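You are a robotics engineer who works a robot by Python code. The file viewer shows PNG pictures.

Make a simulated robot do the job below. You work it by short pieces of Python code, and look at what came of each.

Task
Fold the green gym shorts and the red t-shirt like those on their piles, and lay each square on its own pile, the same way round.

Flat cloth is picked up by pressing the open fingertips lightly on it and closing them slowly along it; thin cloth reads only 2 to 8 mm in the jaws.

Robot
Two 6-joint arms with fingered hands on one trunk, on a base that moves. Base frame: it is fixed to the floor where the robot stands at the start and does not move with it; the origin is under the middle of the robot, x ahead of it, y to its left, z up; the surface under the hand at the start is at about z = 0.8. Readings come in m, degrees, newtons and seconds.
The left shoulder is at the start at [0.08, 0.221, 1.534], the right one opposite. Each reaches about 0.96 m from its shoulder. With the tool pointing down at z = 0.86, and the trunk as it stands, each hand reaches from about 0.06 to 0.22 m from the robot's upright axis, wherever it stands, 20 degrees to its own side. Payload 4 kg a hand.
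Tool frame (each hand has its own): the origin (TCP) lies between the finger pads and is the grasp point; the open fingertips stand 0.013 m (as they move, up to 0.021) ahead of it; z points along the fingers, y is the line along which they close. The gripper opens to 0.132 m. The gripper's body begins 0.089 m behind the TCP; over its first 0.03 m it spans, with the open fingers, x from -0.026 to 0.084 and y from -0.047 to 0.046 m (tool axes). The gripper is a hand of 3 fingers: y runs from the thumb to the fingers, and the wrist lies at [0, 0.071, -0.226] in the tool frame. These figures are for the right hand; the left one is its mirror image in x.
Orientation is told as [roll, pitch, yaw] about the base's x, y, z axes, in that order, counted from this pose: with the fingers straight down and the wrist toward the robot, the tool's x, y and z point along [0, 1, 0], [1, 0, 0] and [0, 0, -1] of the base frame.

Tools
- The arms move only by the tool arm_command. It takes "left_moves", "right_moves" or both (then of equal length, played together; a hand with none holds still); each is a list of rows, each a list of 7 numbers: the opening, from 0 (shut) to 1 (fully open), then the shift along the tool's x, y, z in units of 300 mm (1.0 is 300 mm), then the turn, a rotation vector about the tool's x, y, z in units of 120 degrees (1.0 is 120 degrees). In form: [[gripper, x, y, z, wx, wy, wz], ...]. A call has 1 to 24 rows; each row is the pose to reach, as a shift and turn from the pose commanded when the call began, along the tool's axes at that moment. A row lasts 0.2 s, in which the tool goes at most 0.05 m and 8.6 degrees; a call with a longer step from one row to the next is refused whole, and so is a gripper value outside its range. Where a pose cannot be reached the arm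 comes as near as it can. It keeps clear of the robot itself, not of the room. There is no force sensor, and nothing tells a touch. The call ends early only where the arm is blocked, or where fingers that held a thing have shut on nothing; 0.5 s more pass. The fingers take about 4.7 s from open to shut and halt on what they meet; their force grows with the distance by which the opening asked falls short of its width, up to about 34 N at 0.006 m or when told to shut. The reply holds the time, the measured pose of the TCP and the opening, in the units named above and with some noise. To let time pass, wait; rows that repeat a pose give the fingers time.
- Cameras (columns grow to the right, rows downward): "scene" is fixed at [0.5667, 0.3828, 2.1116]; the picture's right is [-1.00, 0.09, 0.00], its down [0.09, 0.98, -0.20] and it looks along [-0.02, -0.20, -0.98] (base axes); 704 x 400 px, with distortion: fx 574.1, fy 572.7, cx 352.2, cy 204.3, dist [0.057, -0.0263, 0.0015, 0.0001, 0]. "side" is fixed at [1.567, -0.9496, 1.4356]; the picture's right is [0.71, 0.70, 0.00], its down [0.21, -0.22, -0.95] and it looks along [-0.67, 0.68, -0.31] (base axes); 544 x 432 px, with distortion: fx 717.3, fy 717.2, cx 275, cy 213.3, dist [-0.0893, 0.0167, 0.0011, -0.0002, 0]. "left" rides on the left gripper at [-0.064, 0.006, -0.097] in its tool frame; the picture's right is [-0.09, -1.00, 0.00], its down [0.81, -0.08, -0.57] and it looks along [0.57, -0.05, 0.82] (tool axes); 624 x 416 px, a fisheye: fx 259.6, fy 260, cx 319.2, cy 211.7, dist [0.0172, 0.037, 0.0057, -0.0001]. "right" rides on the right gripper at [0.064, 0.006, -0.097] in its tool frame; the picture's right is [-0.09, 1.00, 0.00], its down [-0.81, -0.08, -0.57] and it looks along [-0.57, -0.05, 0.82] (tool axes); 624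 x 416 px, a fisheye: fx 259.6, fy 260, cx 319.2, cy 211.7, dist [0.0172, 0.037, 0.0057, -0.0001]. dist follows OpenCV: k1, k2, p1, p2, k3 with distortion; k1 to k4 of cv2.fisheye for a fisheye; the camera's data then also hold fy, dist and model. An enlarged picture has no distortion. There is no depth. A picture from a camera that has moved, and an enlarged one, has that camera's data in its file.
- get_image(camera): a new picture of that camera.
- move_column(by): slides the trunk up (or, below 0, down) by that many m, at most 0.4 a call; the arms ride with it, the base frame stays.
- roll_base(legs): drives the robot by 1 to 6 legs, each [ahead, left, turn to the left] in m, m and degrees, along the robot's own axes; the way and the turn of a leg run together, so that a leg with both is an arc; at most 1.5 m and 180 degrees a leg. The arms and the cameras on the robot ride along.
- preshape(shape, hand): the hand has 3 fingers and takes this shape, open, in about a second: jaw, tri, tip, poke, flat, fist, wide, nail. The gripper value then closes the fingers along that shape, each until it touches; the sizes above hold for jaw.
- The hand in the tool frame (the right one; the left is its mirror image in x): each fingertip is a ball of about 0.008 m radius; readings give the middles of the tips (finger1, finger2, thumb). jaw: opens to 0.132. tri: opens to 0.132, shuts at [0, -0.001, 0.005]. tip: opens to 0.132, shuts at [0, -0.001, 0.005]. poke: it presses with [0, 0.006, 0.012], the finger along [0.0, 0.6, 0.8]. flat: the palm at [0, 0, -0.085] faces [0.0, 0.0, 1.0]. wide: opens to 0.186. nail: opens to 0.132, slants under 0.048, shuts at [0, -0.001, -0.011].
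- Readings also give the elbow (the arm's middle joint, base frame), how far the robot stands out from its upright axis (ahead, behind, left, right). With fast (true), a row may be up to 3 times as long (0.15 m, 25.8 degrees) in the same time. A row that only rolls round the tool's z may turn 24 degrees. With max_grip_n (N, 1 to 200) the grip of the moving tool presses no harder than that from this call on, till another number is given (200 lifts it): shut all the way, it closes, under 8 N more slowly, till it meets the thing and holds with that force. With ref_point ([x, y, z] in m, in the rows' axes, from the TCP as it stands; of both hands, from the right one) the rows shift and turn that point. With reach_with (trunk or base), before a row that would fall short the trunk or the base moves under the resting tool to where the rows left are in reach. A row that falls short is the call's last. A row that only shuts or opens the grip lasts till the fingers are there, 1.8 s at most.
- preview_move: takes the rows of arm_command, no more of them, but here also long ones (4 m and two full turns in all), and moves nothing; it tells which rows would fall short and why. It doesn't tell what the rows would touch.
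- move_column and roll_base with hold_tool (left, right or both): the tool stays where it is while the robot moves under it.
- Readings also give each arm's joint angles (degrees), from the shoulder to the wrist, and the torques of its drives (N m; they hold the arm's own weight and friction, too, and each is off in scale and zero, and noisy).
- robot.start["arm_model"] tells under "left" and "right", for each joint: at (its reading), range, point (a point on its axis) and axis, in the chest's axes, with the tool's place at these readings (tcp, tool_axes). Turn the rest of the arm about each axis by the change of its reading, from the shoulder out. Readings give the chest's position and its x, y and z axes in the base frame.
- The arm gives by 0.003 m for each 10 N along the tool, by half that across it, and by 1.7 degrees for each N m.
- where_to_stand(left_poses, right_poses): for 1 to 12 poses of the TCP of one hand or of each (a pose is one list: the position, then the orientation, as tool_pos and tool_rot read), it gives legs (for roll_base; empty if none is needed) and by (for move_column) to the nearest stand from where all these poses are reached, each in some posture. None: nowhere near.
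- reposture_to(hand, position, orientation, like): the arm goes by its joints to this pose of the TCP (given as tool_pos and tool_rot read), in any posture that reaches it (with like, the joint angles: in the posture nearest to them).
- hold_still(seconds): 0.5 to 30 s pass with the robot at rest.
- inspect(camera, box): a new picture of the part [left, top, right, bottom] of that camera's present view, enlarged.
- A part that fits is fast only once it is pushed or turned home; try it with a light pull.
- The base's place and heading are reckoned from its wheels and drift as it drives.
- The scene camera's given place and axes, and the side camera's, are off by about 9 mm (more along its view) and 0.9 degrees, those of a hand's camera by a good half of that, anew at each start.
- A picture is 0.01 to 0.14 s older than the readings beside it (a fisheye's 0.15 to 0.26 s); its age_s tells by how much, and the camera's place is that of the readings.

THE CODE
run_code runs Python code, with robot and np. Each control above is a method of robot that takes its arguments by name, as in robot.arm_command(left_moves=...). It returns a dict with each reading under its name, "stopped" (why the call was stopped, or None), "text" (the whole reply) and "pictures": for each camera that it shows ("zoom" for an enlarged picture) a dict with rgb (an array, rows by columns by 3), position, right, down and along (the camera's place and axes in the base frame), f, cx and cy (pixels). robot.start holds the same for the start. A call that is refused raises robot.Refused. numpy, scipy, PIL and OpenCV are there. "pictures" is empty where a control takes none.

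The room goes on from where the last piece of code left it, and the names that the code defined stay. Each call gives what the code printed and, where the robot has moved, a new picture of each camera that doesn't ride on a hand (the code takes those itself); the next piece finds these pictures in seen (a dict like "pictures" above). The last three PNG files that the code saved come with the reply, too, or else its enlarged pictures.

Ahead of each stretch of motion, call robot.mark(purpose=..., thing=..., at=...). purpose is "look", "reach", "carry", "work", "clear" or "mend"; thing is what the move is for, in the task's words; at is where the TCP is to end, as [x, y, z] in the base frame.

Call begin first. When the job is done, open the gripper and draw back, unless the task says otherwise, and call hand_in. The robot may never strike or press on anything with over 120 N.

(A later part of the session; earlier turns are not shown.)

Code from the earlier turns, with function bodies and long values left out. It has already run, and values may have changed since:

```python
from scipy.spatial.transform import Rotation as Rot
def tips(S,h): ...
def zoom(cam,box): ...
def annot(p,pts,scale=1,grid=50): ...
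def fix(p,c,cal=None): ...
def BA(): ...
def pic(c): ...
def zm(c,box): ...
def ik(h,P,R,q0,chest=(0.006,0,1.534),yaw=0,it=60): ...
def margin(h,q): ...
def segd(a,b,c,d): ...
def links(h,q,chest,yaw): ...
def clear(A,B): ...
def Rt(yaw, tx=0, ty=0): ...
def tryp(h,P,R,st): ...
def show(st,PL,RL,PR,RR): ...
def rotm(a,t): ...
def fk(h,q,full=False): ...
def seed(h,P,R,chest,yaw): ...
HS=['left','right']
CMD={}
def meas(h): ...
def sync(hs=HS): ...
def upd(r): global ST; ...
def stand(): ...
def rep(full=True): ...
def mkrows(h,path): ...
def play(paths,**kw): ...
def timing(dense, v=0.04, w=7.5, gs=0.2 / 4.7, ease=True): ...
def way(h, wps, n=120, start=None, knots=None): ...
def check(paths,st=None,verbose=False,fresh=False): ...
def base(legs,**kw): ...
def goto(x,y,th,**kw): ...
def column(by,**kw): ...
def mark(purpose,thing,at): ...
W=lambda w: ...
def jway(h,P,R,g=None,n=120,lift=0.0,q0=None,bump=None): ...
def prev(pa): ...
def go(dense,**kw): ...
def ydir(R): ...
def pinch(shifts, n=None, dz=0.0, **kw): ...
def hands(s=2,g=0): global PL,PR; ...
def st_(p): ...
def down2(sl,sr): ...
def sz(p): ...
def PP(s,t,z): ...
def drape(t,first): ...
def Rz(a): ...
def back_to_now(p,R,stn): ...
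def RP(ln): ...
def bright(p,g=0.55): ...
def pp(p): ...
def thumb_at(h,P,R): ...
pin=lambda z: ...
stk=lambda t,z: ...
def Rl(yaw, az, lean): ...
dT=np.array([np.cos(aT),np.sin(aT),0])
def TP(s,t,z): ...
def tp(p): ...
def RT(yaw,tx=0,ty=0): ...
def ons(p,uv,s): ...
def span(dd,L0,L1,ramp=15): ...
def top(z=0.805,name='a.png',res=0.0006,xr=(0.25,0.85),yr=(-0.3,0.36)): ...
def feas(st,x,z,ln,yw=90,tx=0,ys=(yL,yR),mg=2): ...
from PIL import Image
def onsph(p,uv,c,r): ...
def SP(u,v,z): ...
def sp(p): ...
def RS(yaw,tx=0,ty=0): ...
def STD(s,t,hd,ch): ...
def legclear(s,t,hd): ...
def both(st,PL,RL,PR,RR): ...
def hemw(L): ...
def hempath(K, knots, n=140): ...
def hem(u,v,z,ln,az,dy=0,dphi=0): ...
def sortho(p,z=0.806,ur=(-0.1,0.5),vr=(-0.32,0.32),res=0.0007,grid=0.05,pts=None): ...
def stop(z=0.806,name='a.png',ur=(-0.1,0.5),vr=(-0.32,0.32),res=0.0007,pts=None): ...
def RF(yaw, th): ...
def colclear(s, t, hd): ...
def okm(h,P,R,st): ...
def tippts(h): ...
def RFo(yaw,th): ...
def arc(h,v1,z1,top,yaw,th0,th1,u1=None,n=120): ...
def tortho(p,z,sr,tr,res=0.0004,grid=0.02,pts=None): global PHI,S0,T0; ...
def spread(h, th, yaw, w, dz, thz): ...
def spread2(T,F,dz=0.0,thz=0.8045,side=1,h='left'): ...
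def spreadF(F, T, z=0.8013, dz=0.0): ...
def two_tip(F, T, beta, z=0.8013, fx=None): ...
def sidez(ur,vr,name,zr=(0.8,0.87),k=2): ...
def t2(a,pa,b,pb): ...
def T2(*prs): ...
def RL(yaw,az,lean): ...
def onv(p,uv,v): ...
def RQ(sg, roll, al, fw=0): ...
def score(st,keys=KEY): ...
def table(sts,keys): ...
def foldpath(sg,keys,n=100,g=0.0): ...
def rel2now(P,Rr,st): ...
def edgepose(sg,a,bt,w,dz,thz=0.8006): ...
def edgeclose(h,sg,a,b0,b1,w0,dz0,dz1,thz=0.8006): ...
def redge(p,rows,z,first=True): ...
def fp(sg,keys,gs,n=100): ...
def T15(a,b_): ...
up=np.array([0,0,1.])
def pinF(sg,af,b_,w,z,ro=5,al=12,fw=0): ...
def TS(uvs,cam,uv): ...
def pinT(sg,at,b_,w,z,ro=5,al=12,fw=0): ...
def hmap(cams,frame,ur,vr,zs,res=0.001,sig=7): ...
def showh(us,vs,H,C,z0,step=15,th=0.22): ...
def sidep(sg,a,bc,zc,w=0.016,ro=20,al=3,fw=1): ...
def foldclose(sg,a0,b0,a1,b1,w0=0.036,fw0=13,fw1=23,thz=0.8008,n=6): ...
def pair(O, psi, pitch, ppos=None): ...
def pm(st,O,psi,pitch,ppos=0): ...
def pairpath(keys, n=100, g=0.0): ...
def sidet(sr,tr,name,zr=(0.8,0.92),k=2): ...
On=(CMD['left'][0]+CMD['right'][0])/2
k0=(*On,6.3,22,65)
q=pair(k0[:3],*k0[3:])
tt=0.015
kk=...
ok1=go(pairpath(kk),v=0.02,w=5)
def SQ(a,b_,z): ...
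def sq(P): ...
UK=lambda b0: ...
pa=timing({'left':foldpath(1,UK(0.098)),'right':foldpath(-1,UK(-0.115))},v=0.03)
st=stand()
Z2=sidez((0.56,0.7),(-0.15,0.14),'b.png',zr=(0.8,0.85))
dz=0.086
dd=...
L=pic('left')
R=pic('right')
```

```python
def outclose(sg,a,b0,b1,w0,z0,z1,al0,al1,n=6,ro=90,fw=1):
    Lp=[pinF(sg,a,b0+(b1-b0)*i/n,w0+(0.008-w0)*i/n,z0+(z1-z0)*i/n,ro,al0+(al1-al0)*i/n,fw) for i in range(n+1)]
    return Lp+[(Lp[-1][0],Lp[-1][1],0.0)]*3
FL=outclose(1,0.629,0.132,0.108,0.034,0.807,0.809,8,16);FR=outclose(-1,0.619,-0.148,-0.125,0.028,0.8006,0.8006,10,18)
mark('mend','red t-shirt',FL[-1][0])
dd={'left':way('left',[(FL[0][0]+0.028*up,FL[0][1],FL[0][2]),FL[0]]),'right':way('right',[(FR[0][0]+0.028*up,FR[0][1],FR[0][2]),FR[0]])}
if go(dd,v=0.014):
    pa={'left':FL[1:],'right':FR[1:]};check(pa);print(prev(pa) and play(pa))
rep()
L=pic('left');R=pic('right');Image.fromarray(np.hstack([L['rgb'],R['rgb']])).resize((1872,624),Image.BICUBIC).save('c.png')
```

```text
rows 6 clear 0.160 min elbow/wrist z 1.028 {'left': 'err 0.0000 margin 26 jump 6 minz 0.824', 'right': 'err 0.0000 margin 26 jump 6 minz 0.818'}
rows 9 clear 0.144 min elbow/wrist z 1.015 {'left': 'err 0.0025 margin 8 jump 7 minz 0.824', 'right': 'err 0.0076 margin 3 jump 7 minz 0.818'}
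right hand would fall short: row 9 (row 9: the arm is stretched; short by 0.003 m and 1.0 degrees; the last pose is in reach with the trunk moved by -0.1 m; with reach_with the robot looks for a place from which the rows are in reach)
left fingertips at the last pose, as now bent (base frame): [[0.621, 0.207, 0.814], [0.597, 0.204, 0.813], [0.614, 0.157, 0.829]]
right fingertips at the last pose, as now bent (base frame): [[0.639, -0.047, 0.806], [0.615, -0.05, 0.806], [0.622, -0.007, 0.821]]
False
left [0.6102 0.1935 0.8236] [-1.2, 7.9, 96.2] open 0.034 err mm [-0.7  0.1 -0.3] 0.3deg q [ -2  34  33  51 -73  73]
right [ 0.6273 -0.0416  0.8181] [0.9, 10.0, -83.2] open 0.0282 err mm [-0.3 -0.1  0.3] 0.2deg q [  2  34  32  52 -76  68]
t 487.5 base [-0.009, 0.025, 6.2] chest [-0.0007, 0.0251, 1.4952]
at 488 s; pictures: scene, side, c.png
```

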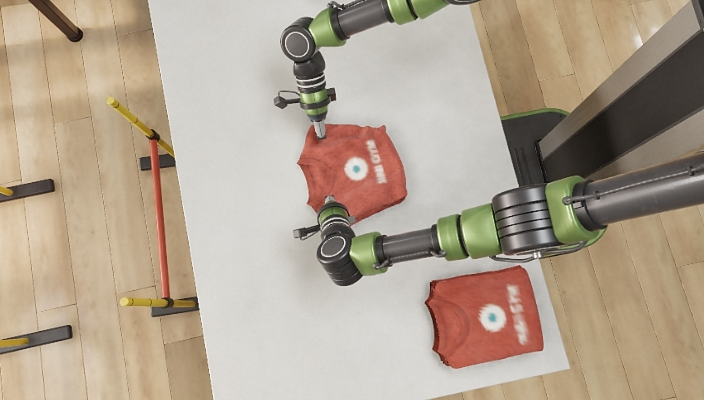

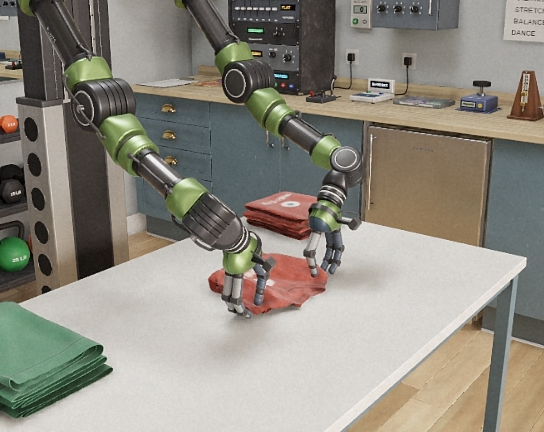

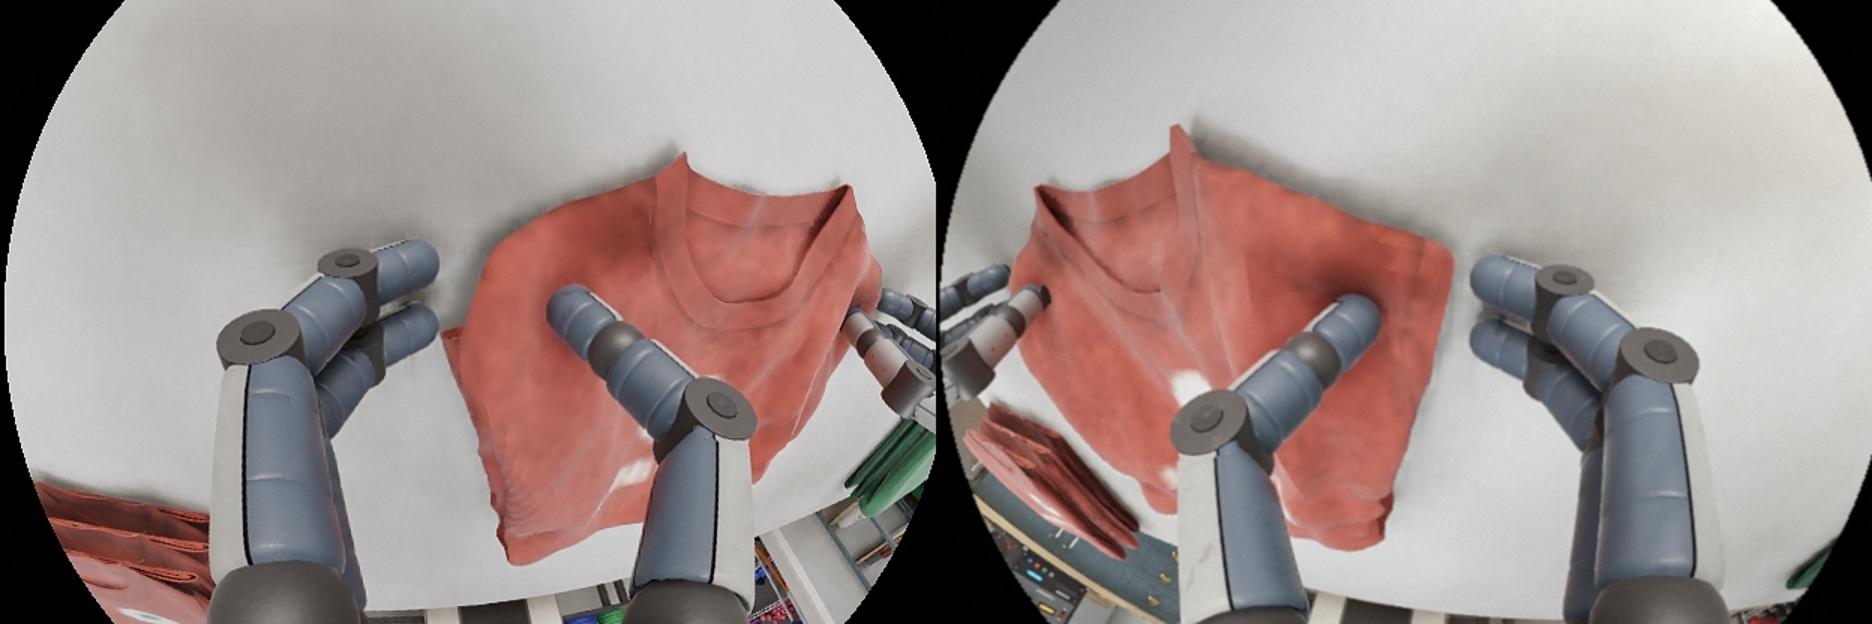

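```python
FL=outclose(1,0.629,0.132,0.107,0.034,0.807,0.809,8,11);FR=outclose(-1,0.619,-0.148,-0.125,0.028,0.8006,0.8012,10,12)
pa={'left':FL[1:],'right':FR[1:]};check(pa);print(prev(pa) and play(pa))
rep()
L=pic('left');R=pic('right');Image.fromarray(np.hstack([L['rgb'],R['rgb']])).resize((1872,624),Image.BICUBIC).save('c.png')
```

```text
rows 9 clear 0.141 min elbow/wrist z 1.023 {'left': 'err 0.0001 margin 21 jump 6 minz 0.824', 'right': 'err 0.0001 margin 21 jump 6 minz 0.817'}
True
left [0.6118 0.1816 0.8237] [-1.2, 11.0, 96.2] open 0.016 err mm [-0.4 -0.1 -1. ] 0.2deg q [ -2  35  30  55 -72  70]
right [ 0.6249 -0.0286  0.8172] [1.0, 12.0, -83.1] open 0.0088 err mm [-1.2  0.1  0.1] 0.2deg q [  2  34  30  54 -76  67]
t 490.8 base [-0.009, 0.025, 6.2] chest [-0.0003, 0.0251, 1.4952]
at 491 s; pictures: scene, side, c.png
```

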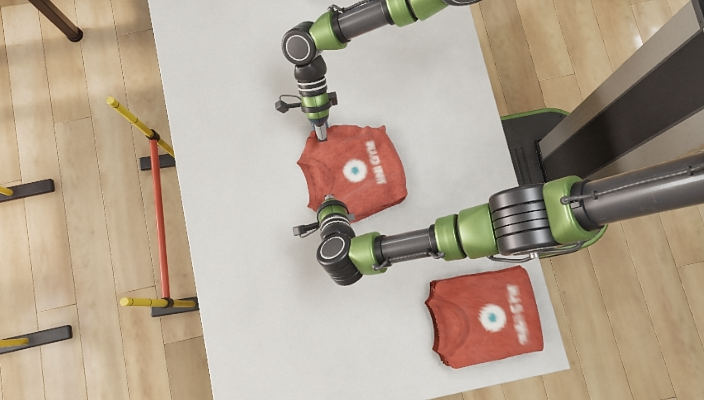

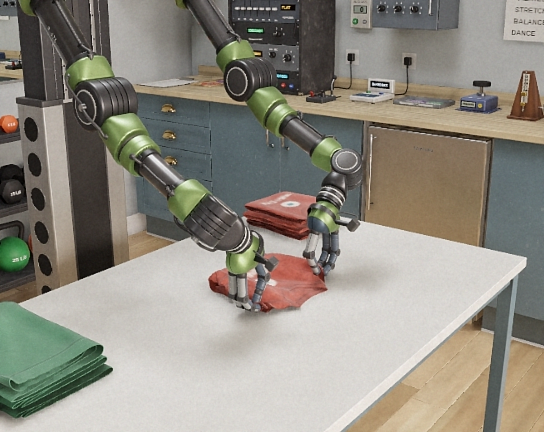

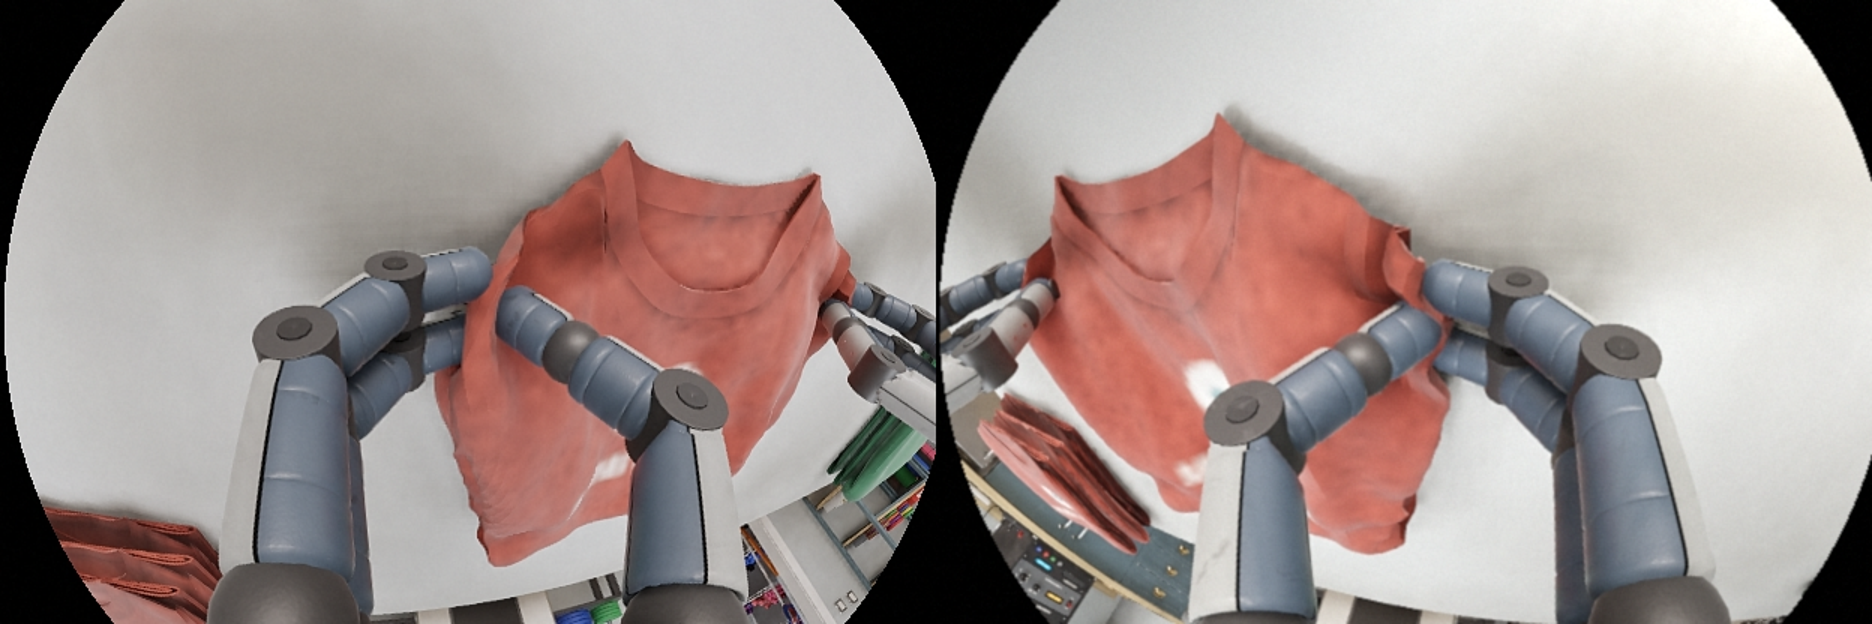

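```python
rep()
l0=sq(CMD['left'][0]);r0=sq(CMD['right'][0]);print(l0,r0)
UL=[(*l0,90,11,1),(0.612,0.10,0.872,80,16,8),(0.56,0.103,0.92,50,20,22)]
UR=[(*r0,90,12,1),(0.606,-0.114,0.868,80,16,8),(0.556,-0.114,0.92,50,20,22)]
mark('mend','red t-shirt',SQ(0.305,0,0.825))
print(go({'left':foldpath(1,UL),'right':foldpath(-1,UR)},v=0.022,w=7))
rep()
Z2=sidez((0.42,0.72),(-0.14,0.14),'b.png',zr=(0.8,0.95))
L=pic('left');R=pic('right');Image.fromarray(np.hstack([L['rgb'],R['rgb']])).resize((1872,624),Image.BICUBIC).save('c.png')
```

```text
left [0.6118 0.1816 0.8237] [-1.2, 11.0, 96.2] open 0.016 err mm [-0.4 -0.1 -1. ] 0.2deg q [ -2  35  30  55 -72  70]
right [ 0.6249 -0.0286  0.8172] [1.0, 12.0, -83.1] open 0.0088 err mm [-1.2  0.1  0.1] 0.2deg q [  2  34  30  54 -76  67]
t 490.8 base [-0.009, 0.025, 6.2] chest [-0.0003, 0.0251, 1.4952]
[0.629 0.096 0.825] [ 0.619 -0.114  0.817]
rows 10 clear 0.141 min elbow/wrist z 1.031 {'left': 'err 0.0002 margin 13 jump 12 minz 0.834', 'right': 'err 0.0001 margin 10 jump 12 minz 0.827'}
True
left [0.5421 0.1807 0.9191] [-29.1, 0.2, 52.6] open 0.0124 err mm [-0.9  0.1 -0.9] 0.3deg q [   0   10   83   48 -103   42]
right [ 0.5623 -0.0359  0.9201] [29.5, 0.4, -39.4] open 0.0084 err mm [-1.3 -0.5  0.1] 0.3deg q [   4   10   84   48 -106   40]
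t 494.4 base [-0.009, 0.025, 6.2] chest [-0.0016, 0.025, 1.4952]
at 494 s; pictures: scene, side, b.png, c.png
```

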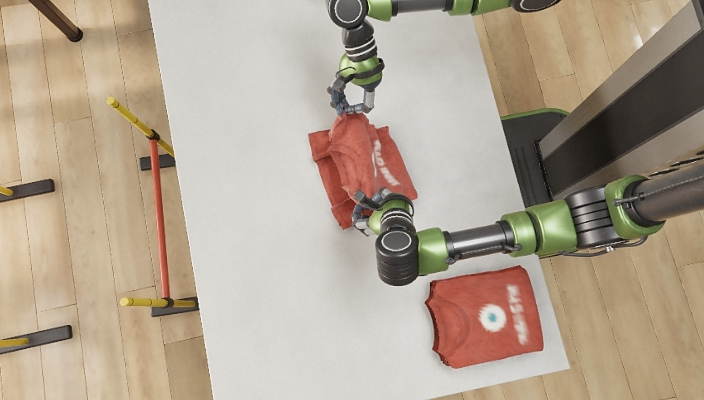

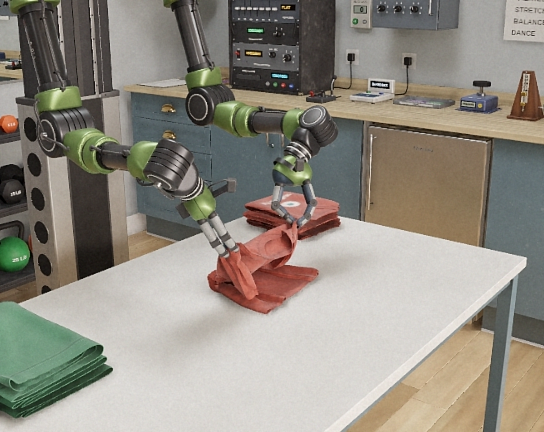

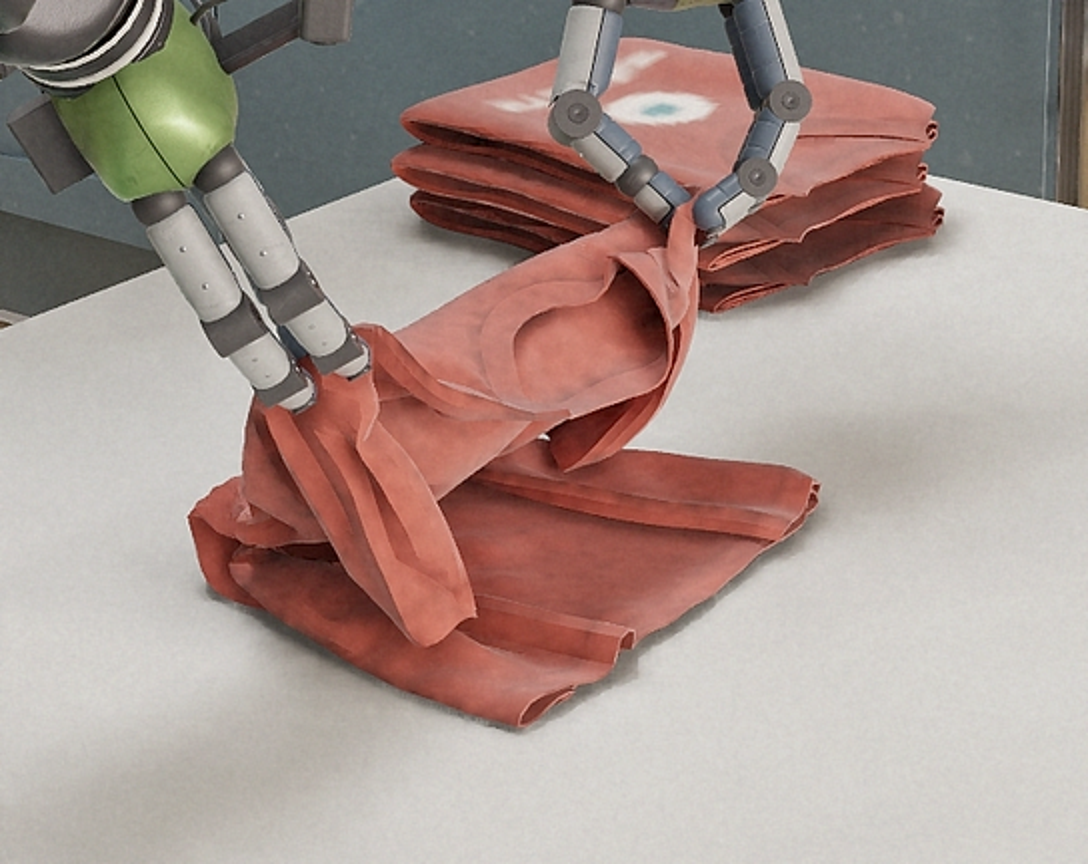

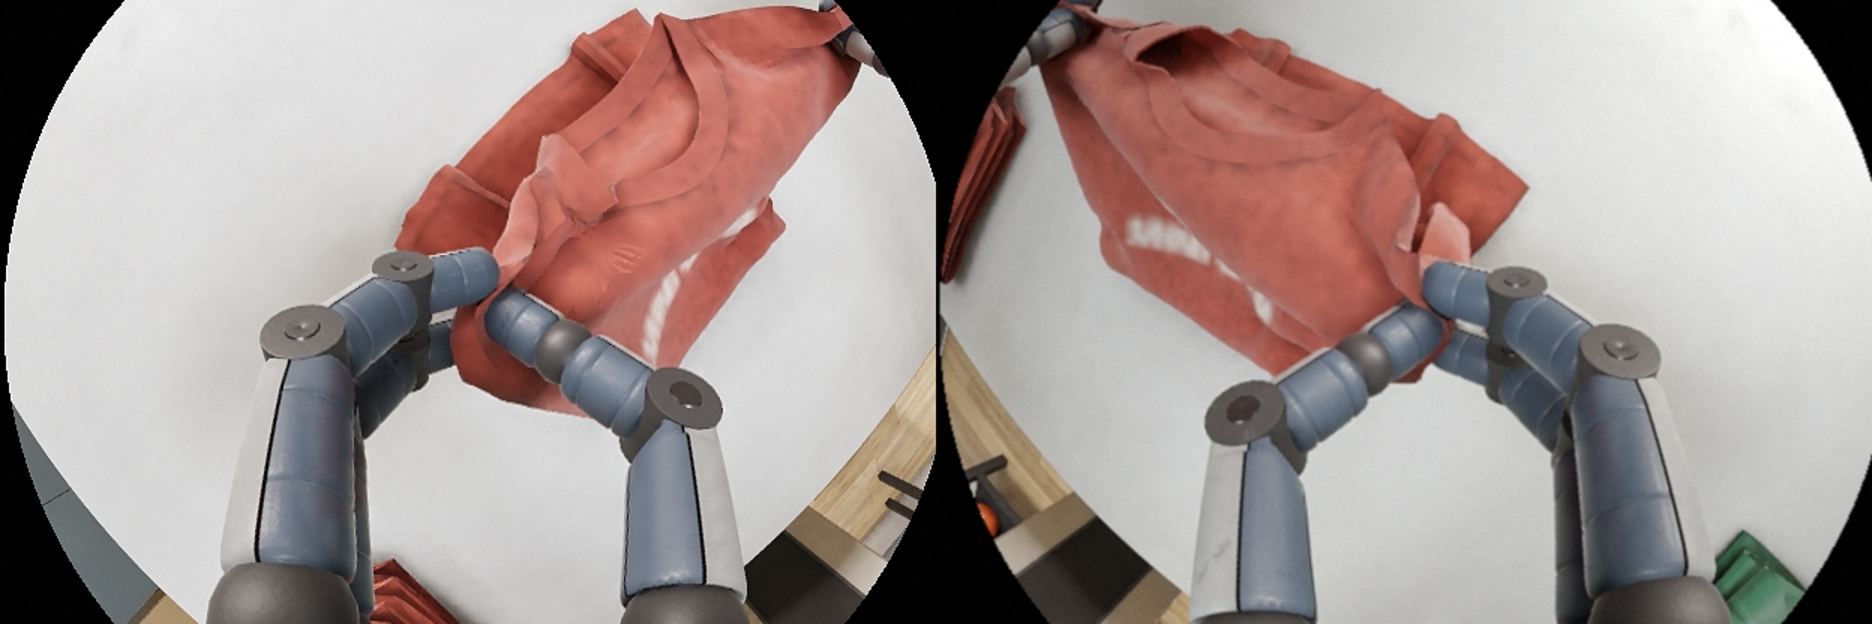

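```python
UL2=[UL[-1],(0.47,0.112,0.958,0,22,35),(0.375,0.114,0.93,-55,24,20),(0.315,0.114,0.875,-95,26,5),(0.287,0.114,0.832,-108,26,0)]
UR2=[UR[-1],(0.468,-0.118,0.958,0,22,35),(0.375,-0.118,0.93,-55,24,20),(0.318,-0.118,0.875,-95,26,5),(0.292,-0.118,0.832,-108,26,0)]
print(go({'left':foldpath(1,UL2),'right':foldpath(-1,UR2)},v=0.025,w=7))
rep()
Z=stop(0.81,'a.png',ur=(0.19,0.7),vr=(-0.2,0.2),res=0.0006)
Z2=sidez((0.2,0.68),(-0.14,0.14),'b.png',zr=(0.8,0.87))
L=pic('left');R=pic('right');Image.fromarray(np.hstack([L['rgb'],R['rgb']])).resize((1872,624),Image.BICUBIC).save('c.png')
```

```text
rows 25 clear 0.148 min elbow/wrist z 1.064 {'left': 'err 0.0001 margin 6 jump 6 minz 0.832', 'right': 'err 0.0001 margin 4 jump 6 minz 0.832'}
True
left [0.2691 0.1601 0.8315] [8.4, -24.8, -103.2] open 0.0106 err mm [-1.5 -0.6 -0.5] 0.2deg q [-23 -27 110 -16 -78 -80]
right [ 0.2995 -0.0704  0.8323] [-8.6, -24.8, 116.6] open 0.0074 err mm [-2.3 -1.1  0.3] 0.3deg q [-16 -27 110 -15 -76 -87]
t 500.5 base [-0.009, 0.025, 6.2] chest [-0.0047, 0.0248, 1.4952]
at 501 s; pictures: scene, side, a.png, b.png, c.png
```

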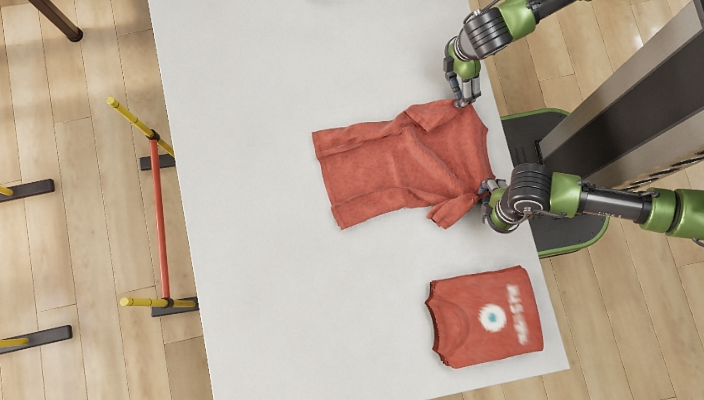

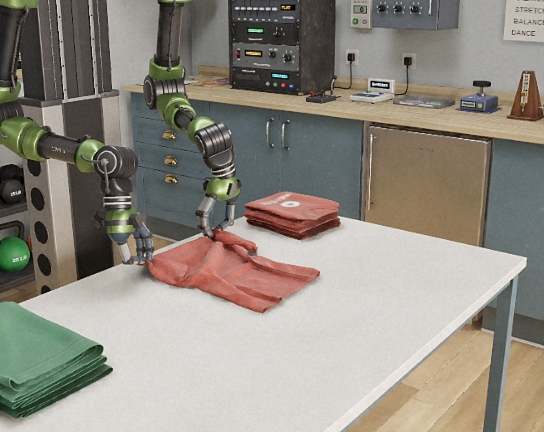

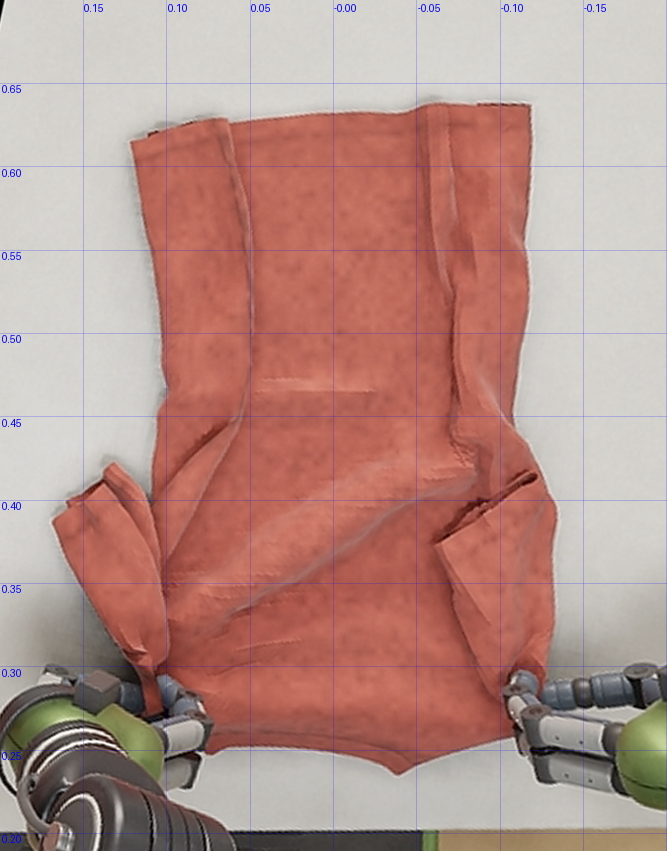

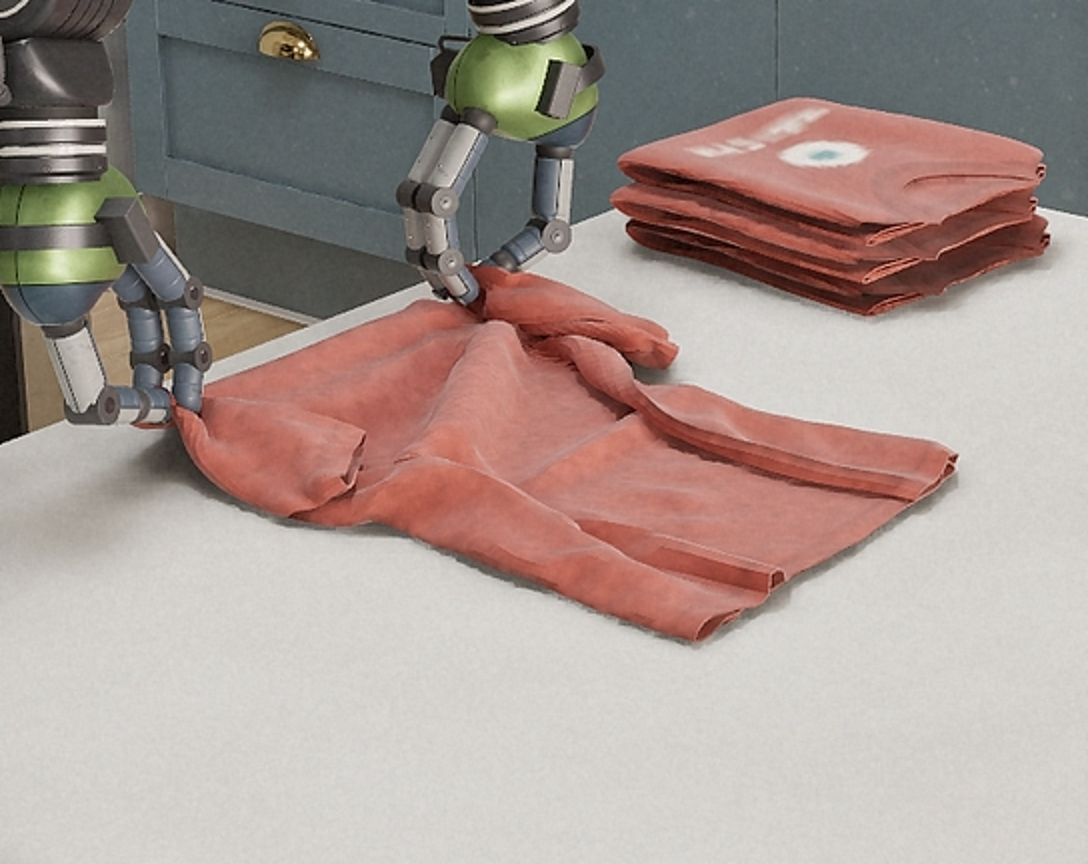

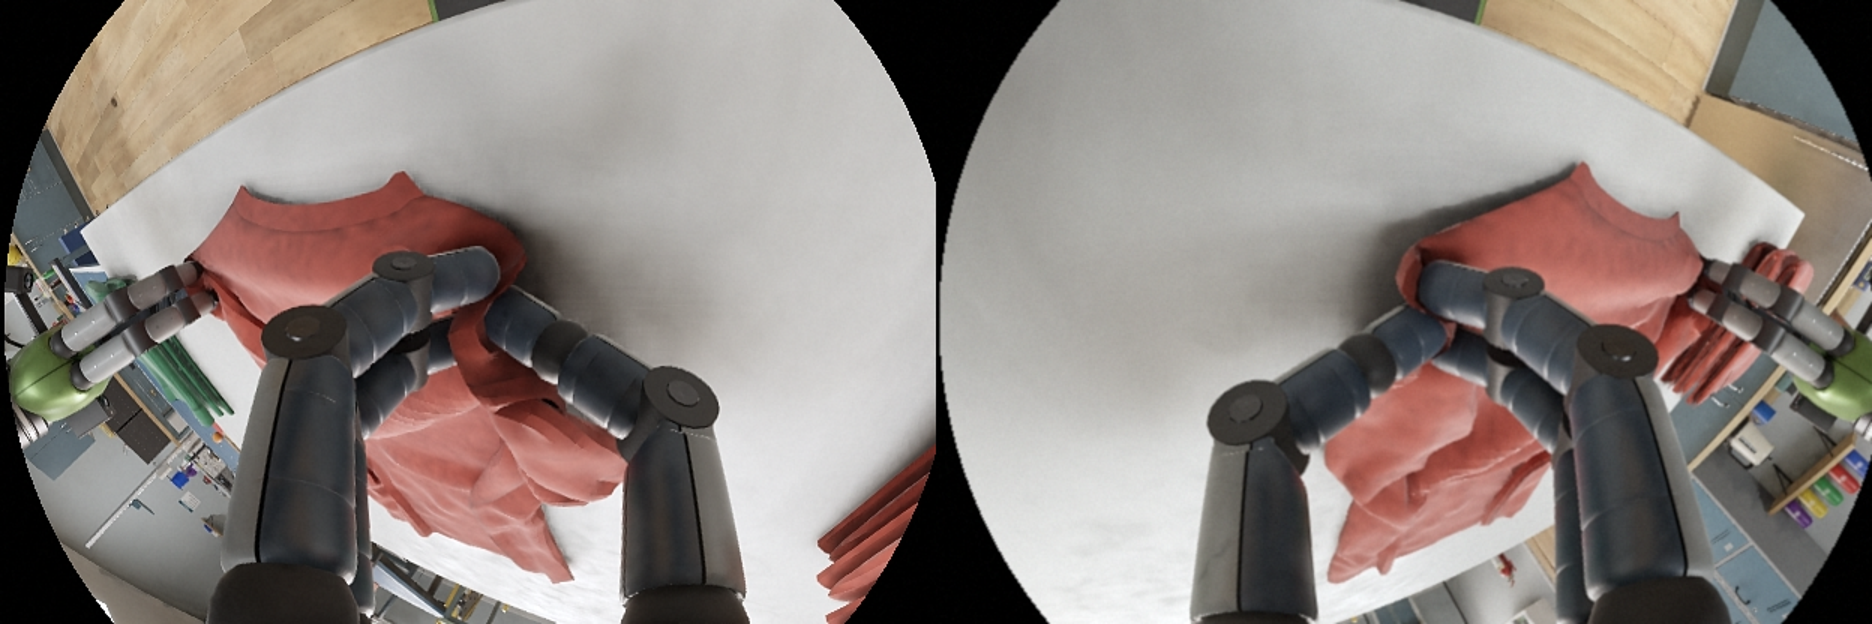

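```python
mark('mend','red t-shirt',SQ(0.268,0,0.83))
dd={'left':fp(1,[UL2[-1],(0.266,0.116,0.828,-104,24,0),(0.266,0.117,0.827,-102,20,0),(0.266,0.121,0.829,-100,14,0),(0.27,0.125,0.845,-95,12,0)],[0,0,0.012,0.026,0.03]),
    'right':fp(-1,[UR2[-1],(0.272,-0.12,0.828,-104,24,0),(0.272,-0.121,0.827,-102,20,0),(0.272,-0.125,0.829,-100,14,0),(0.276,-0.129,0.845,-95,12,0)],[0,0,0.012,0.026,0.03])}
if go(dd,v=0.009,w=5): column(0.07)
rep()
Z=stop(0.81,'a.png',ur=(0.19,0.7),vr=(-0.2,0.2),res=0.0006)
Z2=sidez((0.2,0.66),(-0.14,0.14),'b.png',zr=(0.8,0.85))
L=pic('left');R=pic('right');Image.fromarray(np.hstack([L['rgb'],R['rgb']])).resize((1872,624),Image.BICUBIC).save('c.png')
```

```text
rows 11 clear 0.090 min elbow/wrist z 1.062 {'left': 'err 0.0001 margin 15 jump 4 minz 0.827', 'right': 'err 0.0001 margin 18 jump 4 minz 0.827'}
left [0.2519 0.1689 0.9136] [1.2, -11.8, -88.7] open 0.0286 err mm [0. 0. 0.] 0.0deg q [ -35  -24  110  -25 -100  -61]
right [ 0.2864 -0.0831  0.9145] [-0.9, -12.1, 101.9] open 0.0296 err mm [0. 0. 0.] 0.0deg q [-28 -24 111 -26 -97 -68]
t 505.4 base [-0.009, 0.025, 6.2] chest [-0.0044, 0.0248, 1.5657]
at 505 s; pictures: scene, side, a.png, b.png, c.png
```

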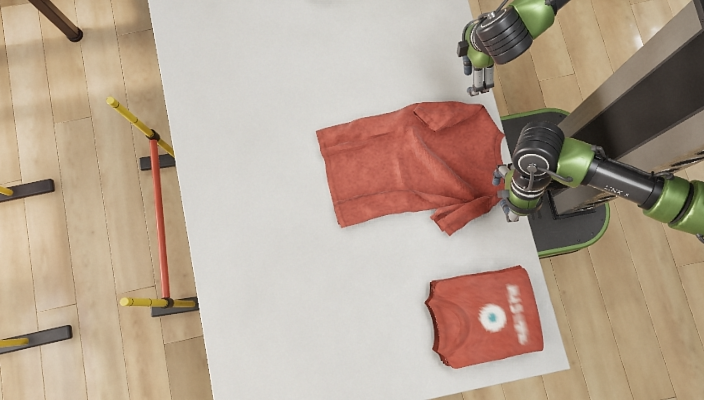

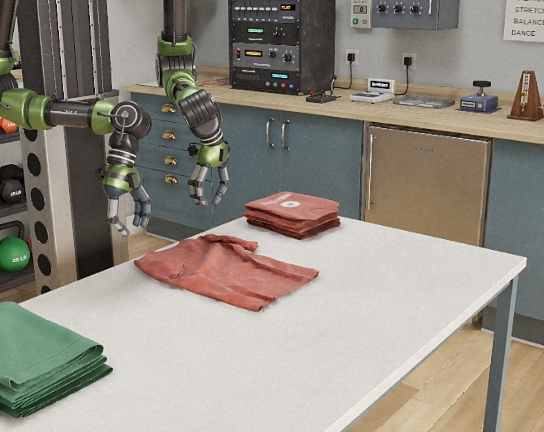

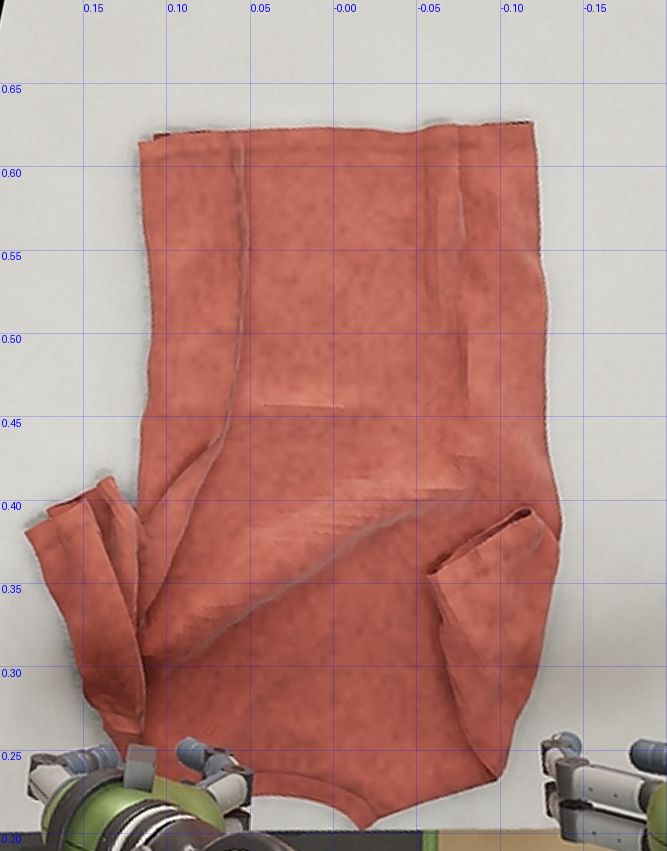

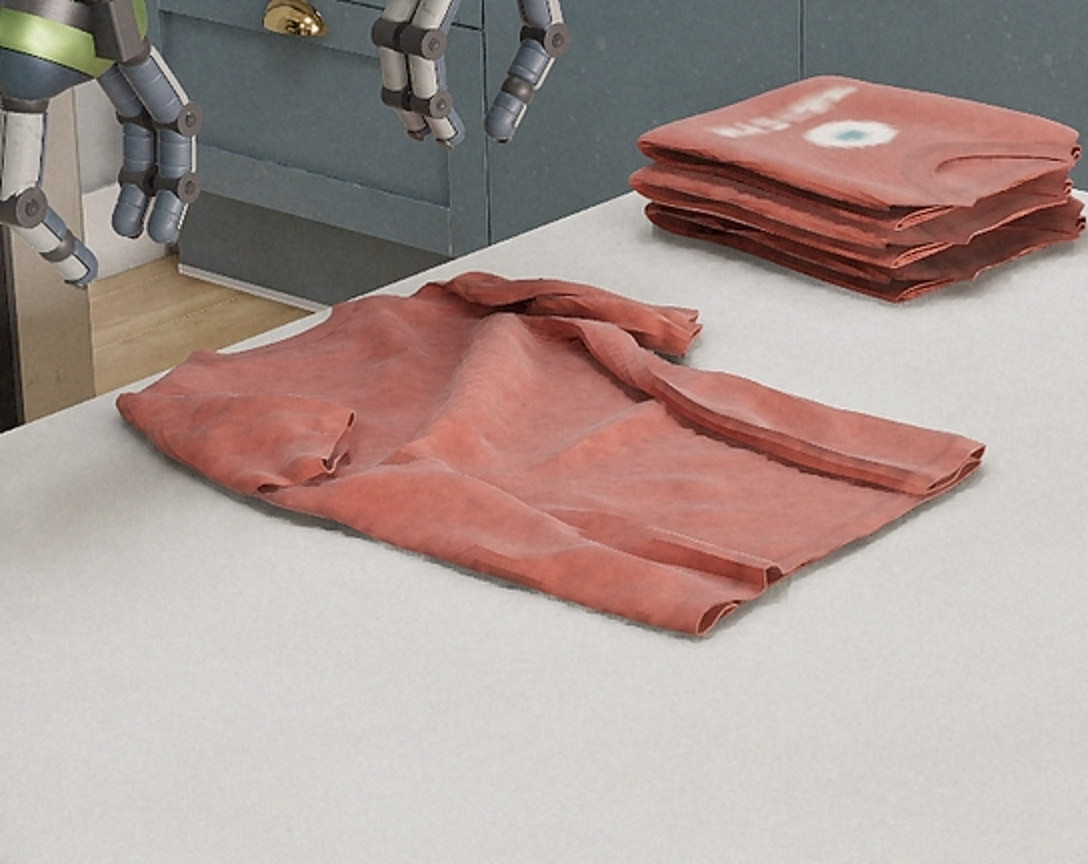

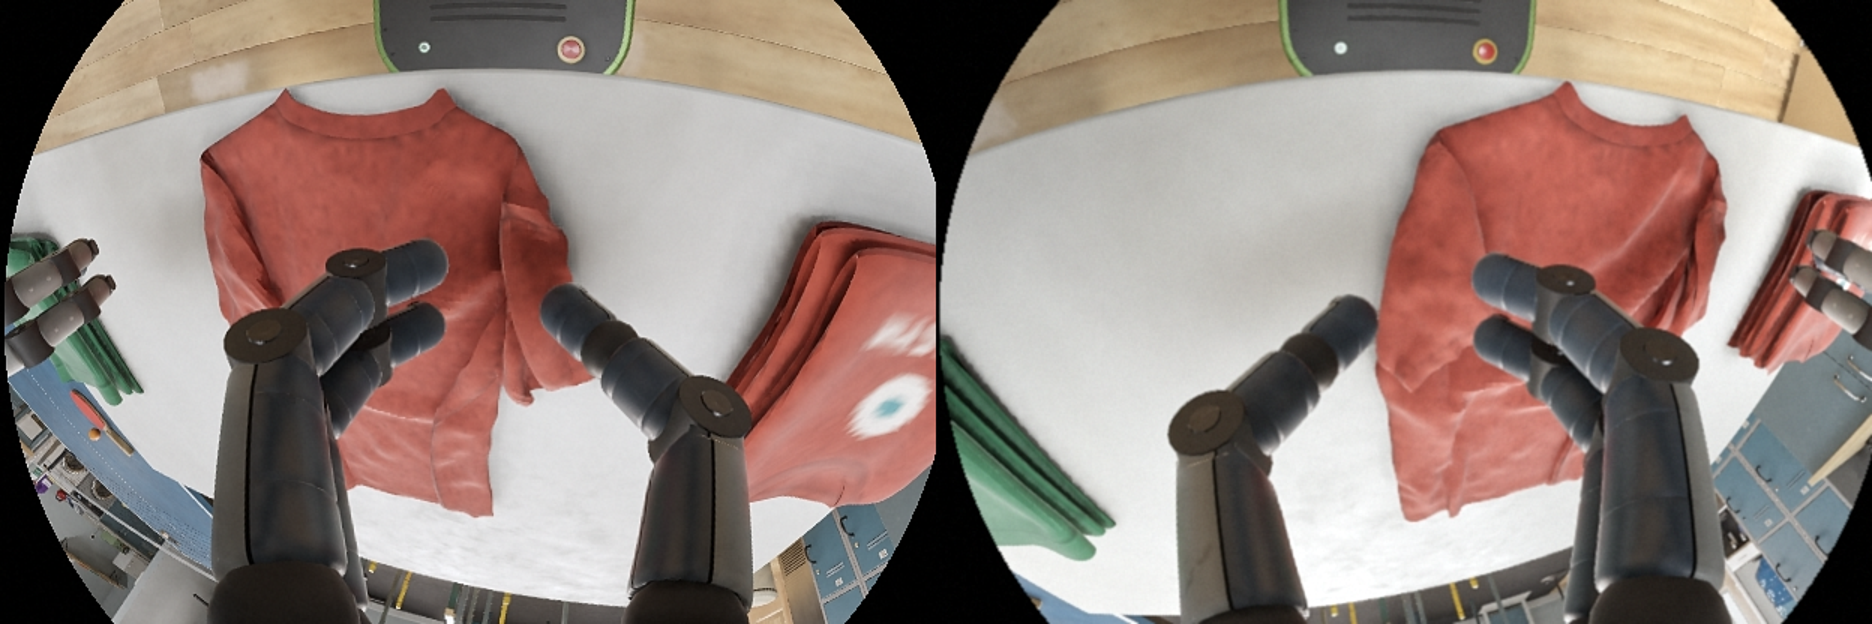

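```python
st=stand()
cases={'pin':((0.30,0.03),(0.52,0.0)),'A0':((0.34,-0.066),(0.56,-0.066)),'A1':((0.31,0.08),(0.56,0.0)),'B0':((0.37,0.165),(0.56,0.062)),'B1':((0.31,-0.01),(0.56,0.01))}
for rl,all_,rr,alr in [(-95,5,90,0),(-95,12,90,0),(90,0,90,0),(-95,5,-90,0),(90,0,-90,0),(-95,12,-90,10)]:
    print((rl,all_,rr,alr),{k:'%d c%.3f'%both(st,SQ(*a,0.82),RQ(1,rl,all_),SQ(*b_,0.816),RQ(-1,rr,alr)) for k,(a,b_) in cases.items()})
Z3=sidez((0.22,0.45),(-0.14,0.0),'b.png',zr=(0.8,0.84));Z4=sidez((0.45,0.64),(-0.13,0.13),'c.png',zr=(0.8,0.83))
Z=stop(0.815,'a.png',ur=(0.19,0.46),vr=(0.02,0.22),res=0.0003)
```

```text
(-95, 5, 90, 0) {'pin': '17 c0.039', 'A0': '1 c0.038', 'A1': '-1 c0.000', 'B0': '-1 c0.000', 'B1': '-1 c0.000'}
(-95, 12, 90, 0) {'pin': '21 c0.054', 'A0': '1 c0.044', 'A1': '-1 c0.000', 'B0': '-1 c0.000', 'B1': '-1 c0.000'}
(90, 0, 90, 0) {'pin': '21 c0.112', 'A0': '1 c0.100', 'A1': '-1 c0.000', 'B0': '-1 c0.000', 'B1': '-1 c0.000'}
(-95, 5, -90, 0) {'pin': '-1 c0.000', 'A0': '-1 c0.000', 'A1': '-1 c0.000', 'B0': '-1 c0.000', 'B1': '-1 c0.000'}
(90, 0, -90, 0) {'pin': '-1 c0.000', 'A0': '-1 c0.000', 'A1': '-1 c0.000', 'B0': '-1 c0.000', 'B1': '-1 c0.000'}
(-95, 12, -90, 10) {'pin': '-1 c0.000', 'A0': '-1 c0.000', 'A1': '-1 c0.000', 'B0': '-1 c0.000', 'B1': '-1 c0.000'}
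at 505 s; pictures: b.png, c.png, a.png
```

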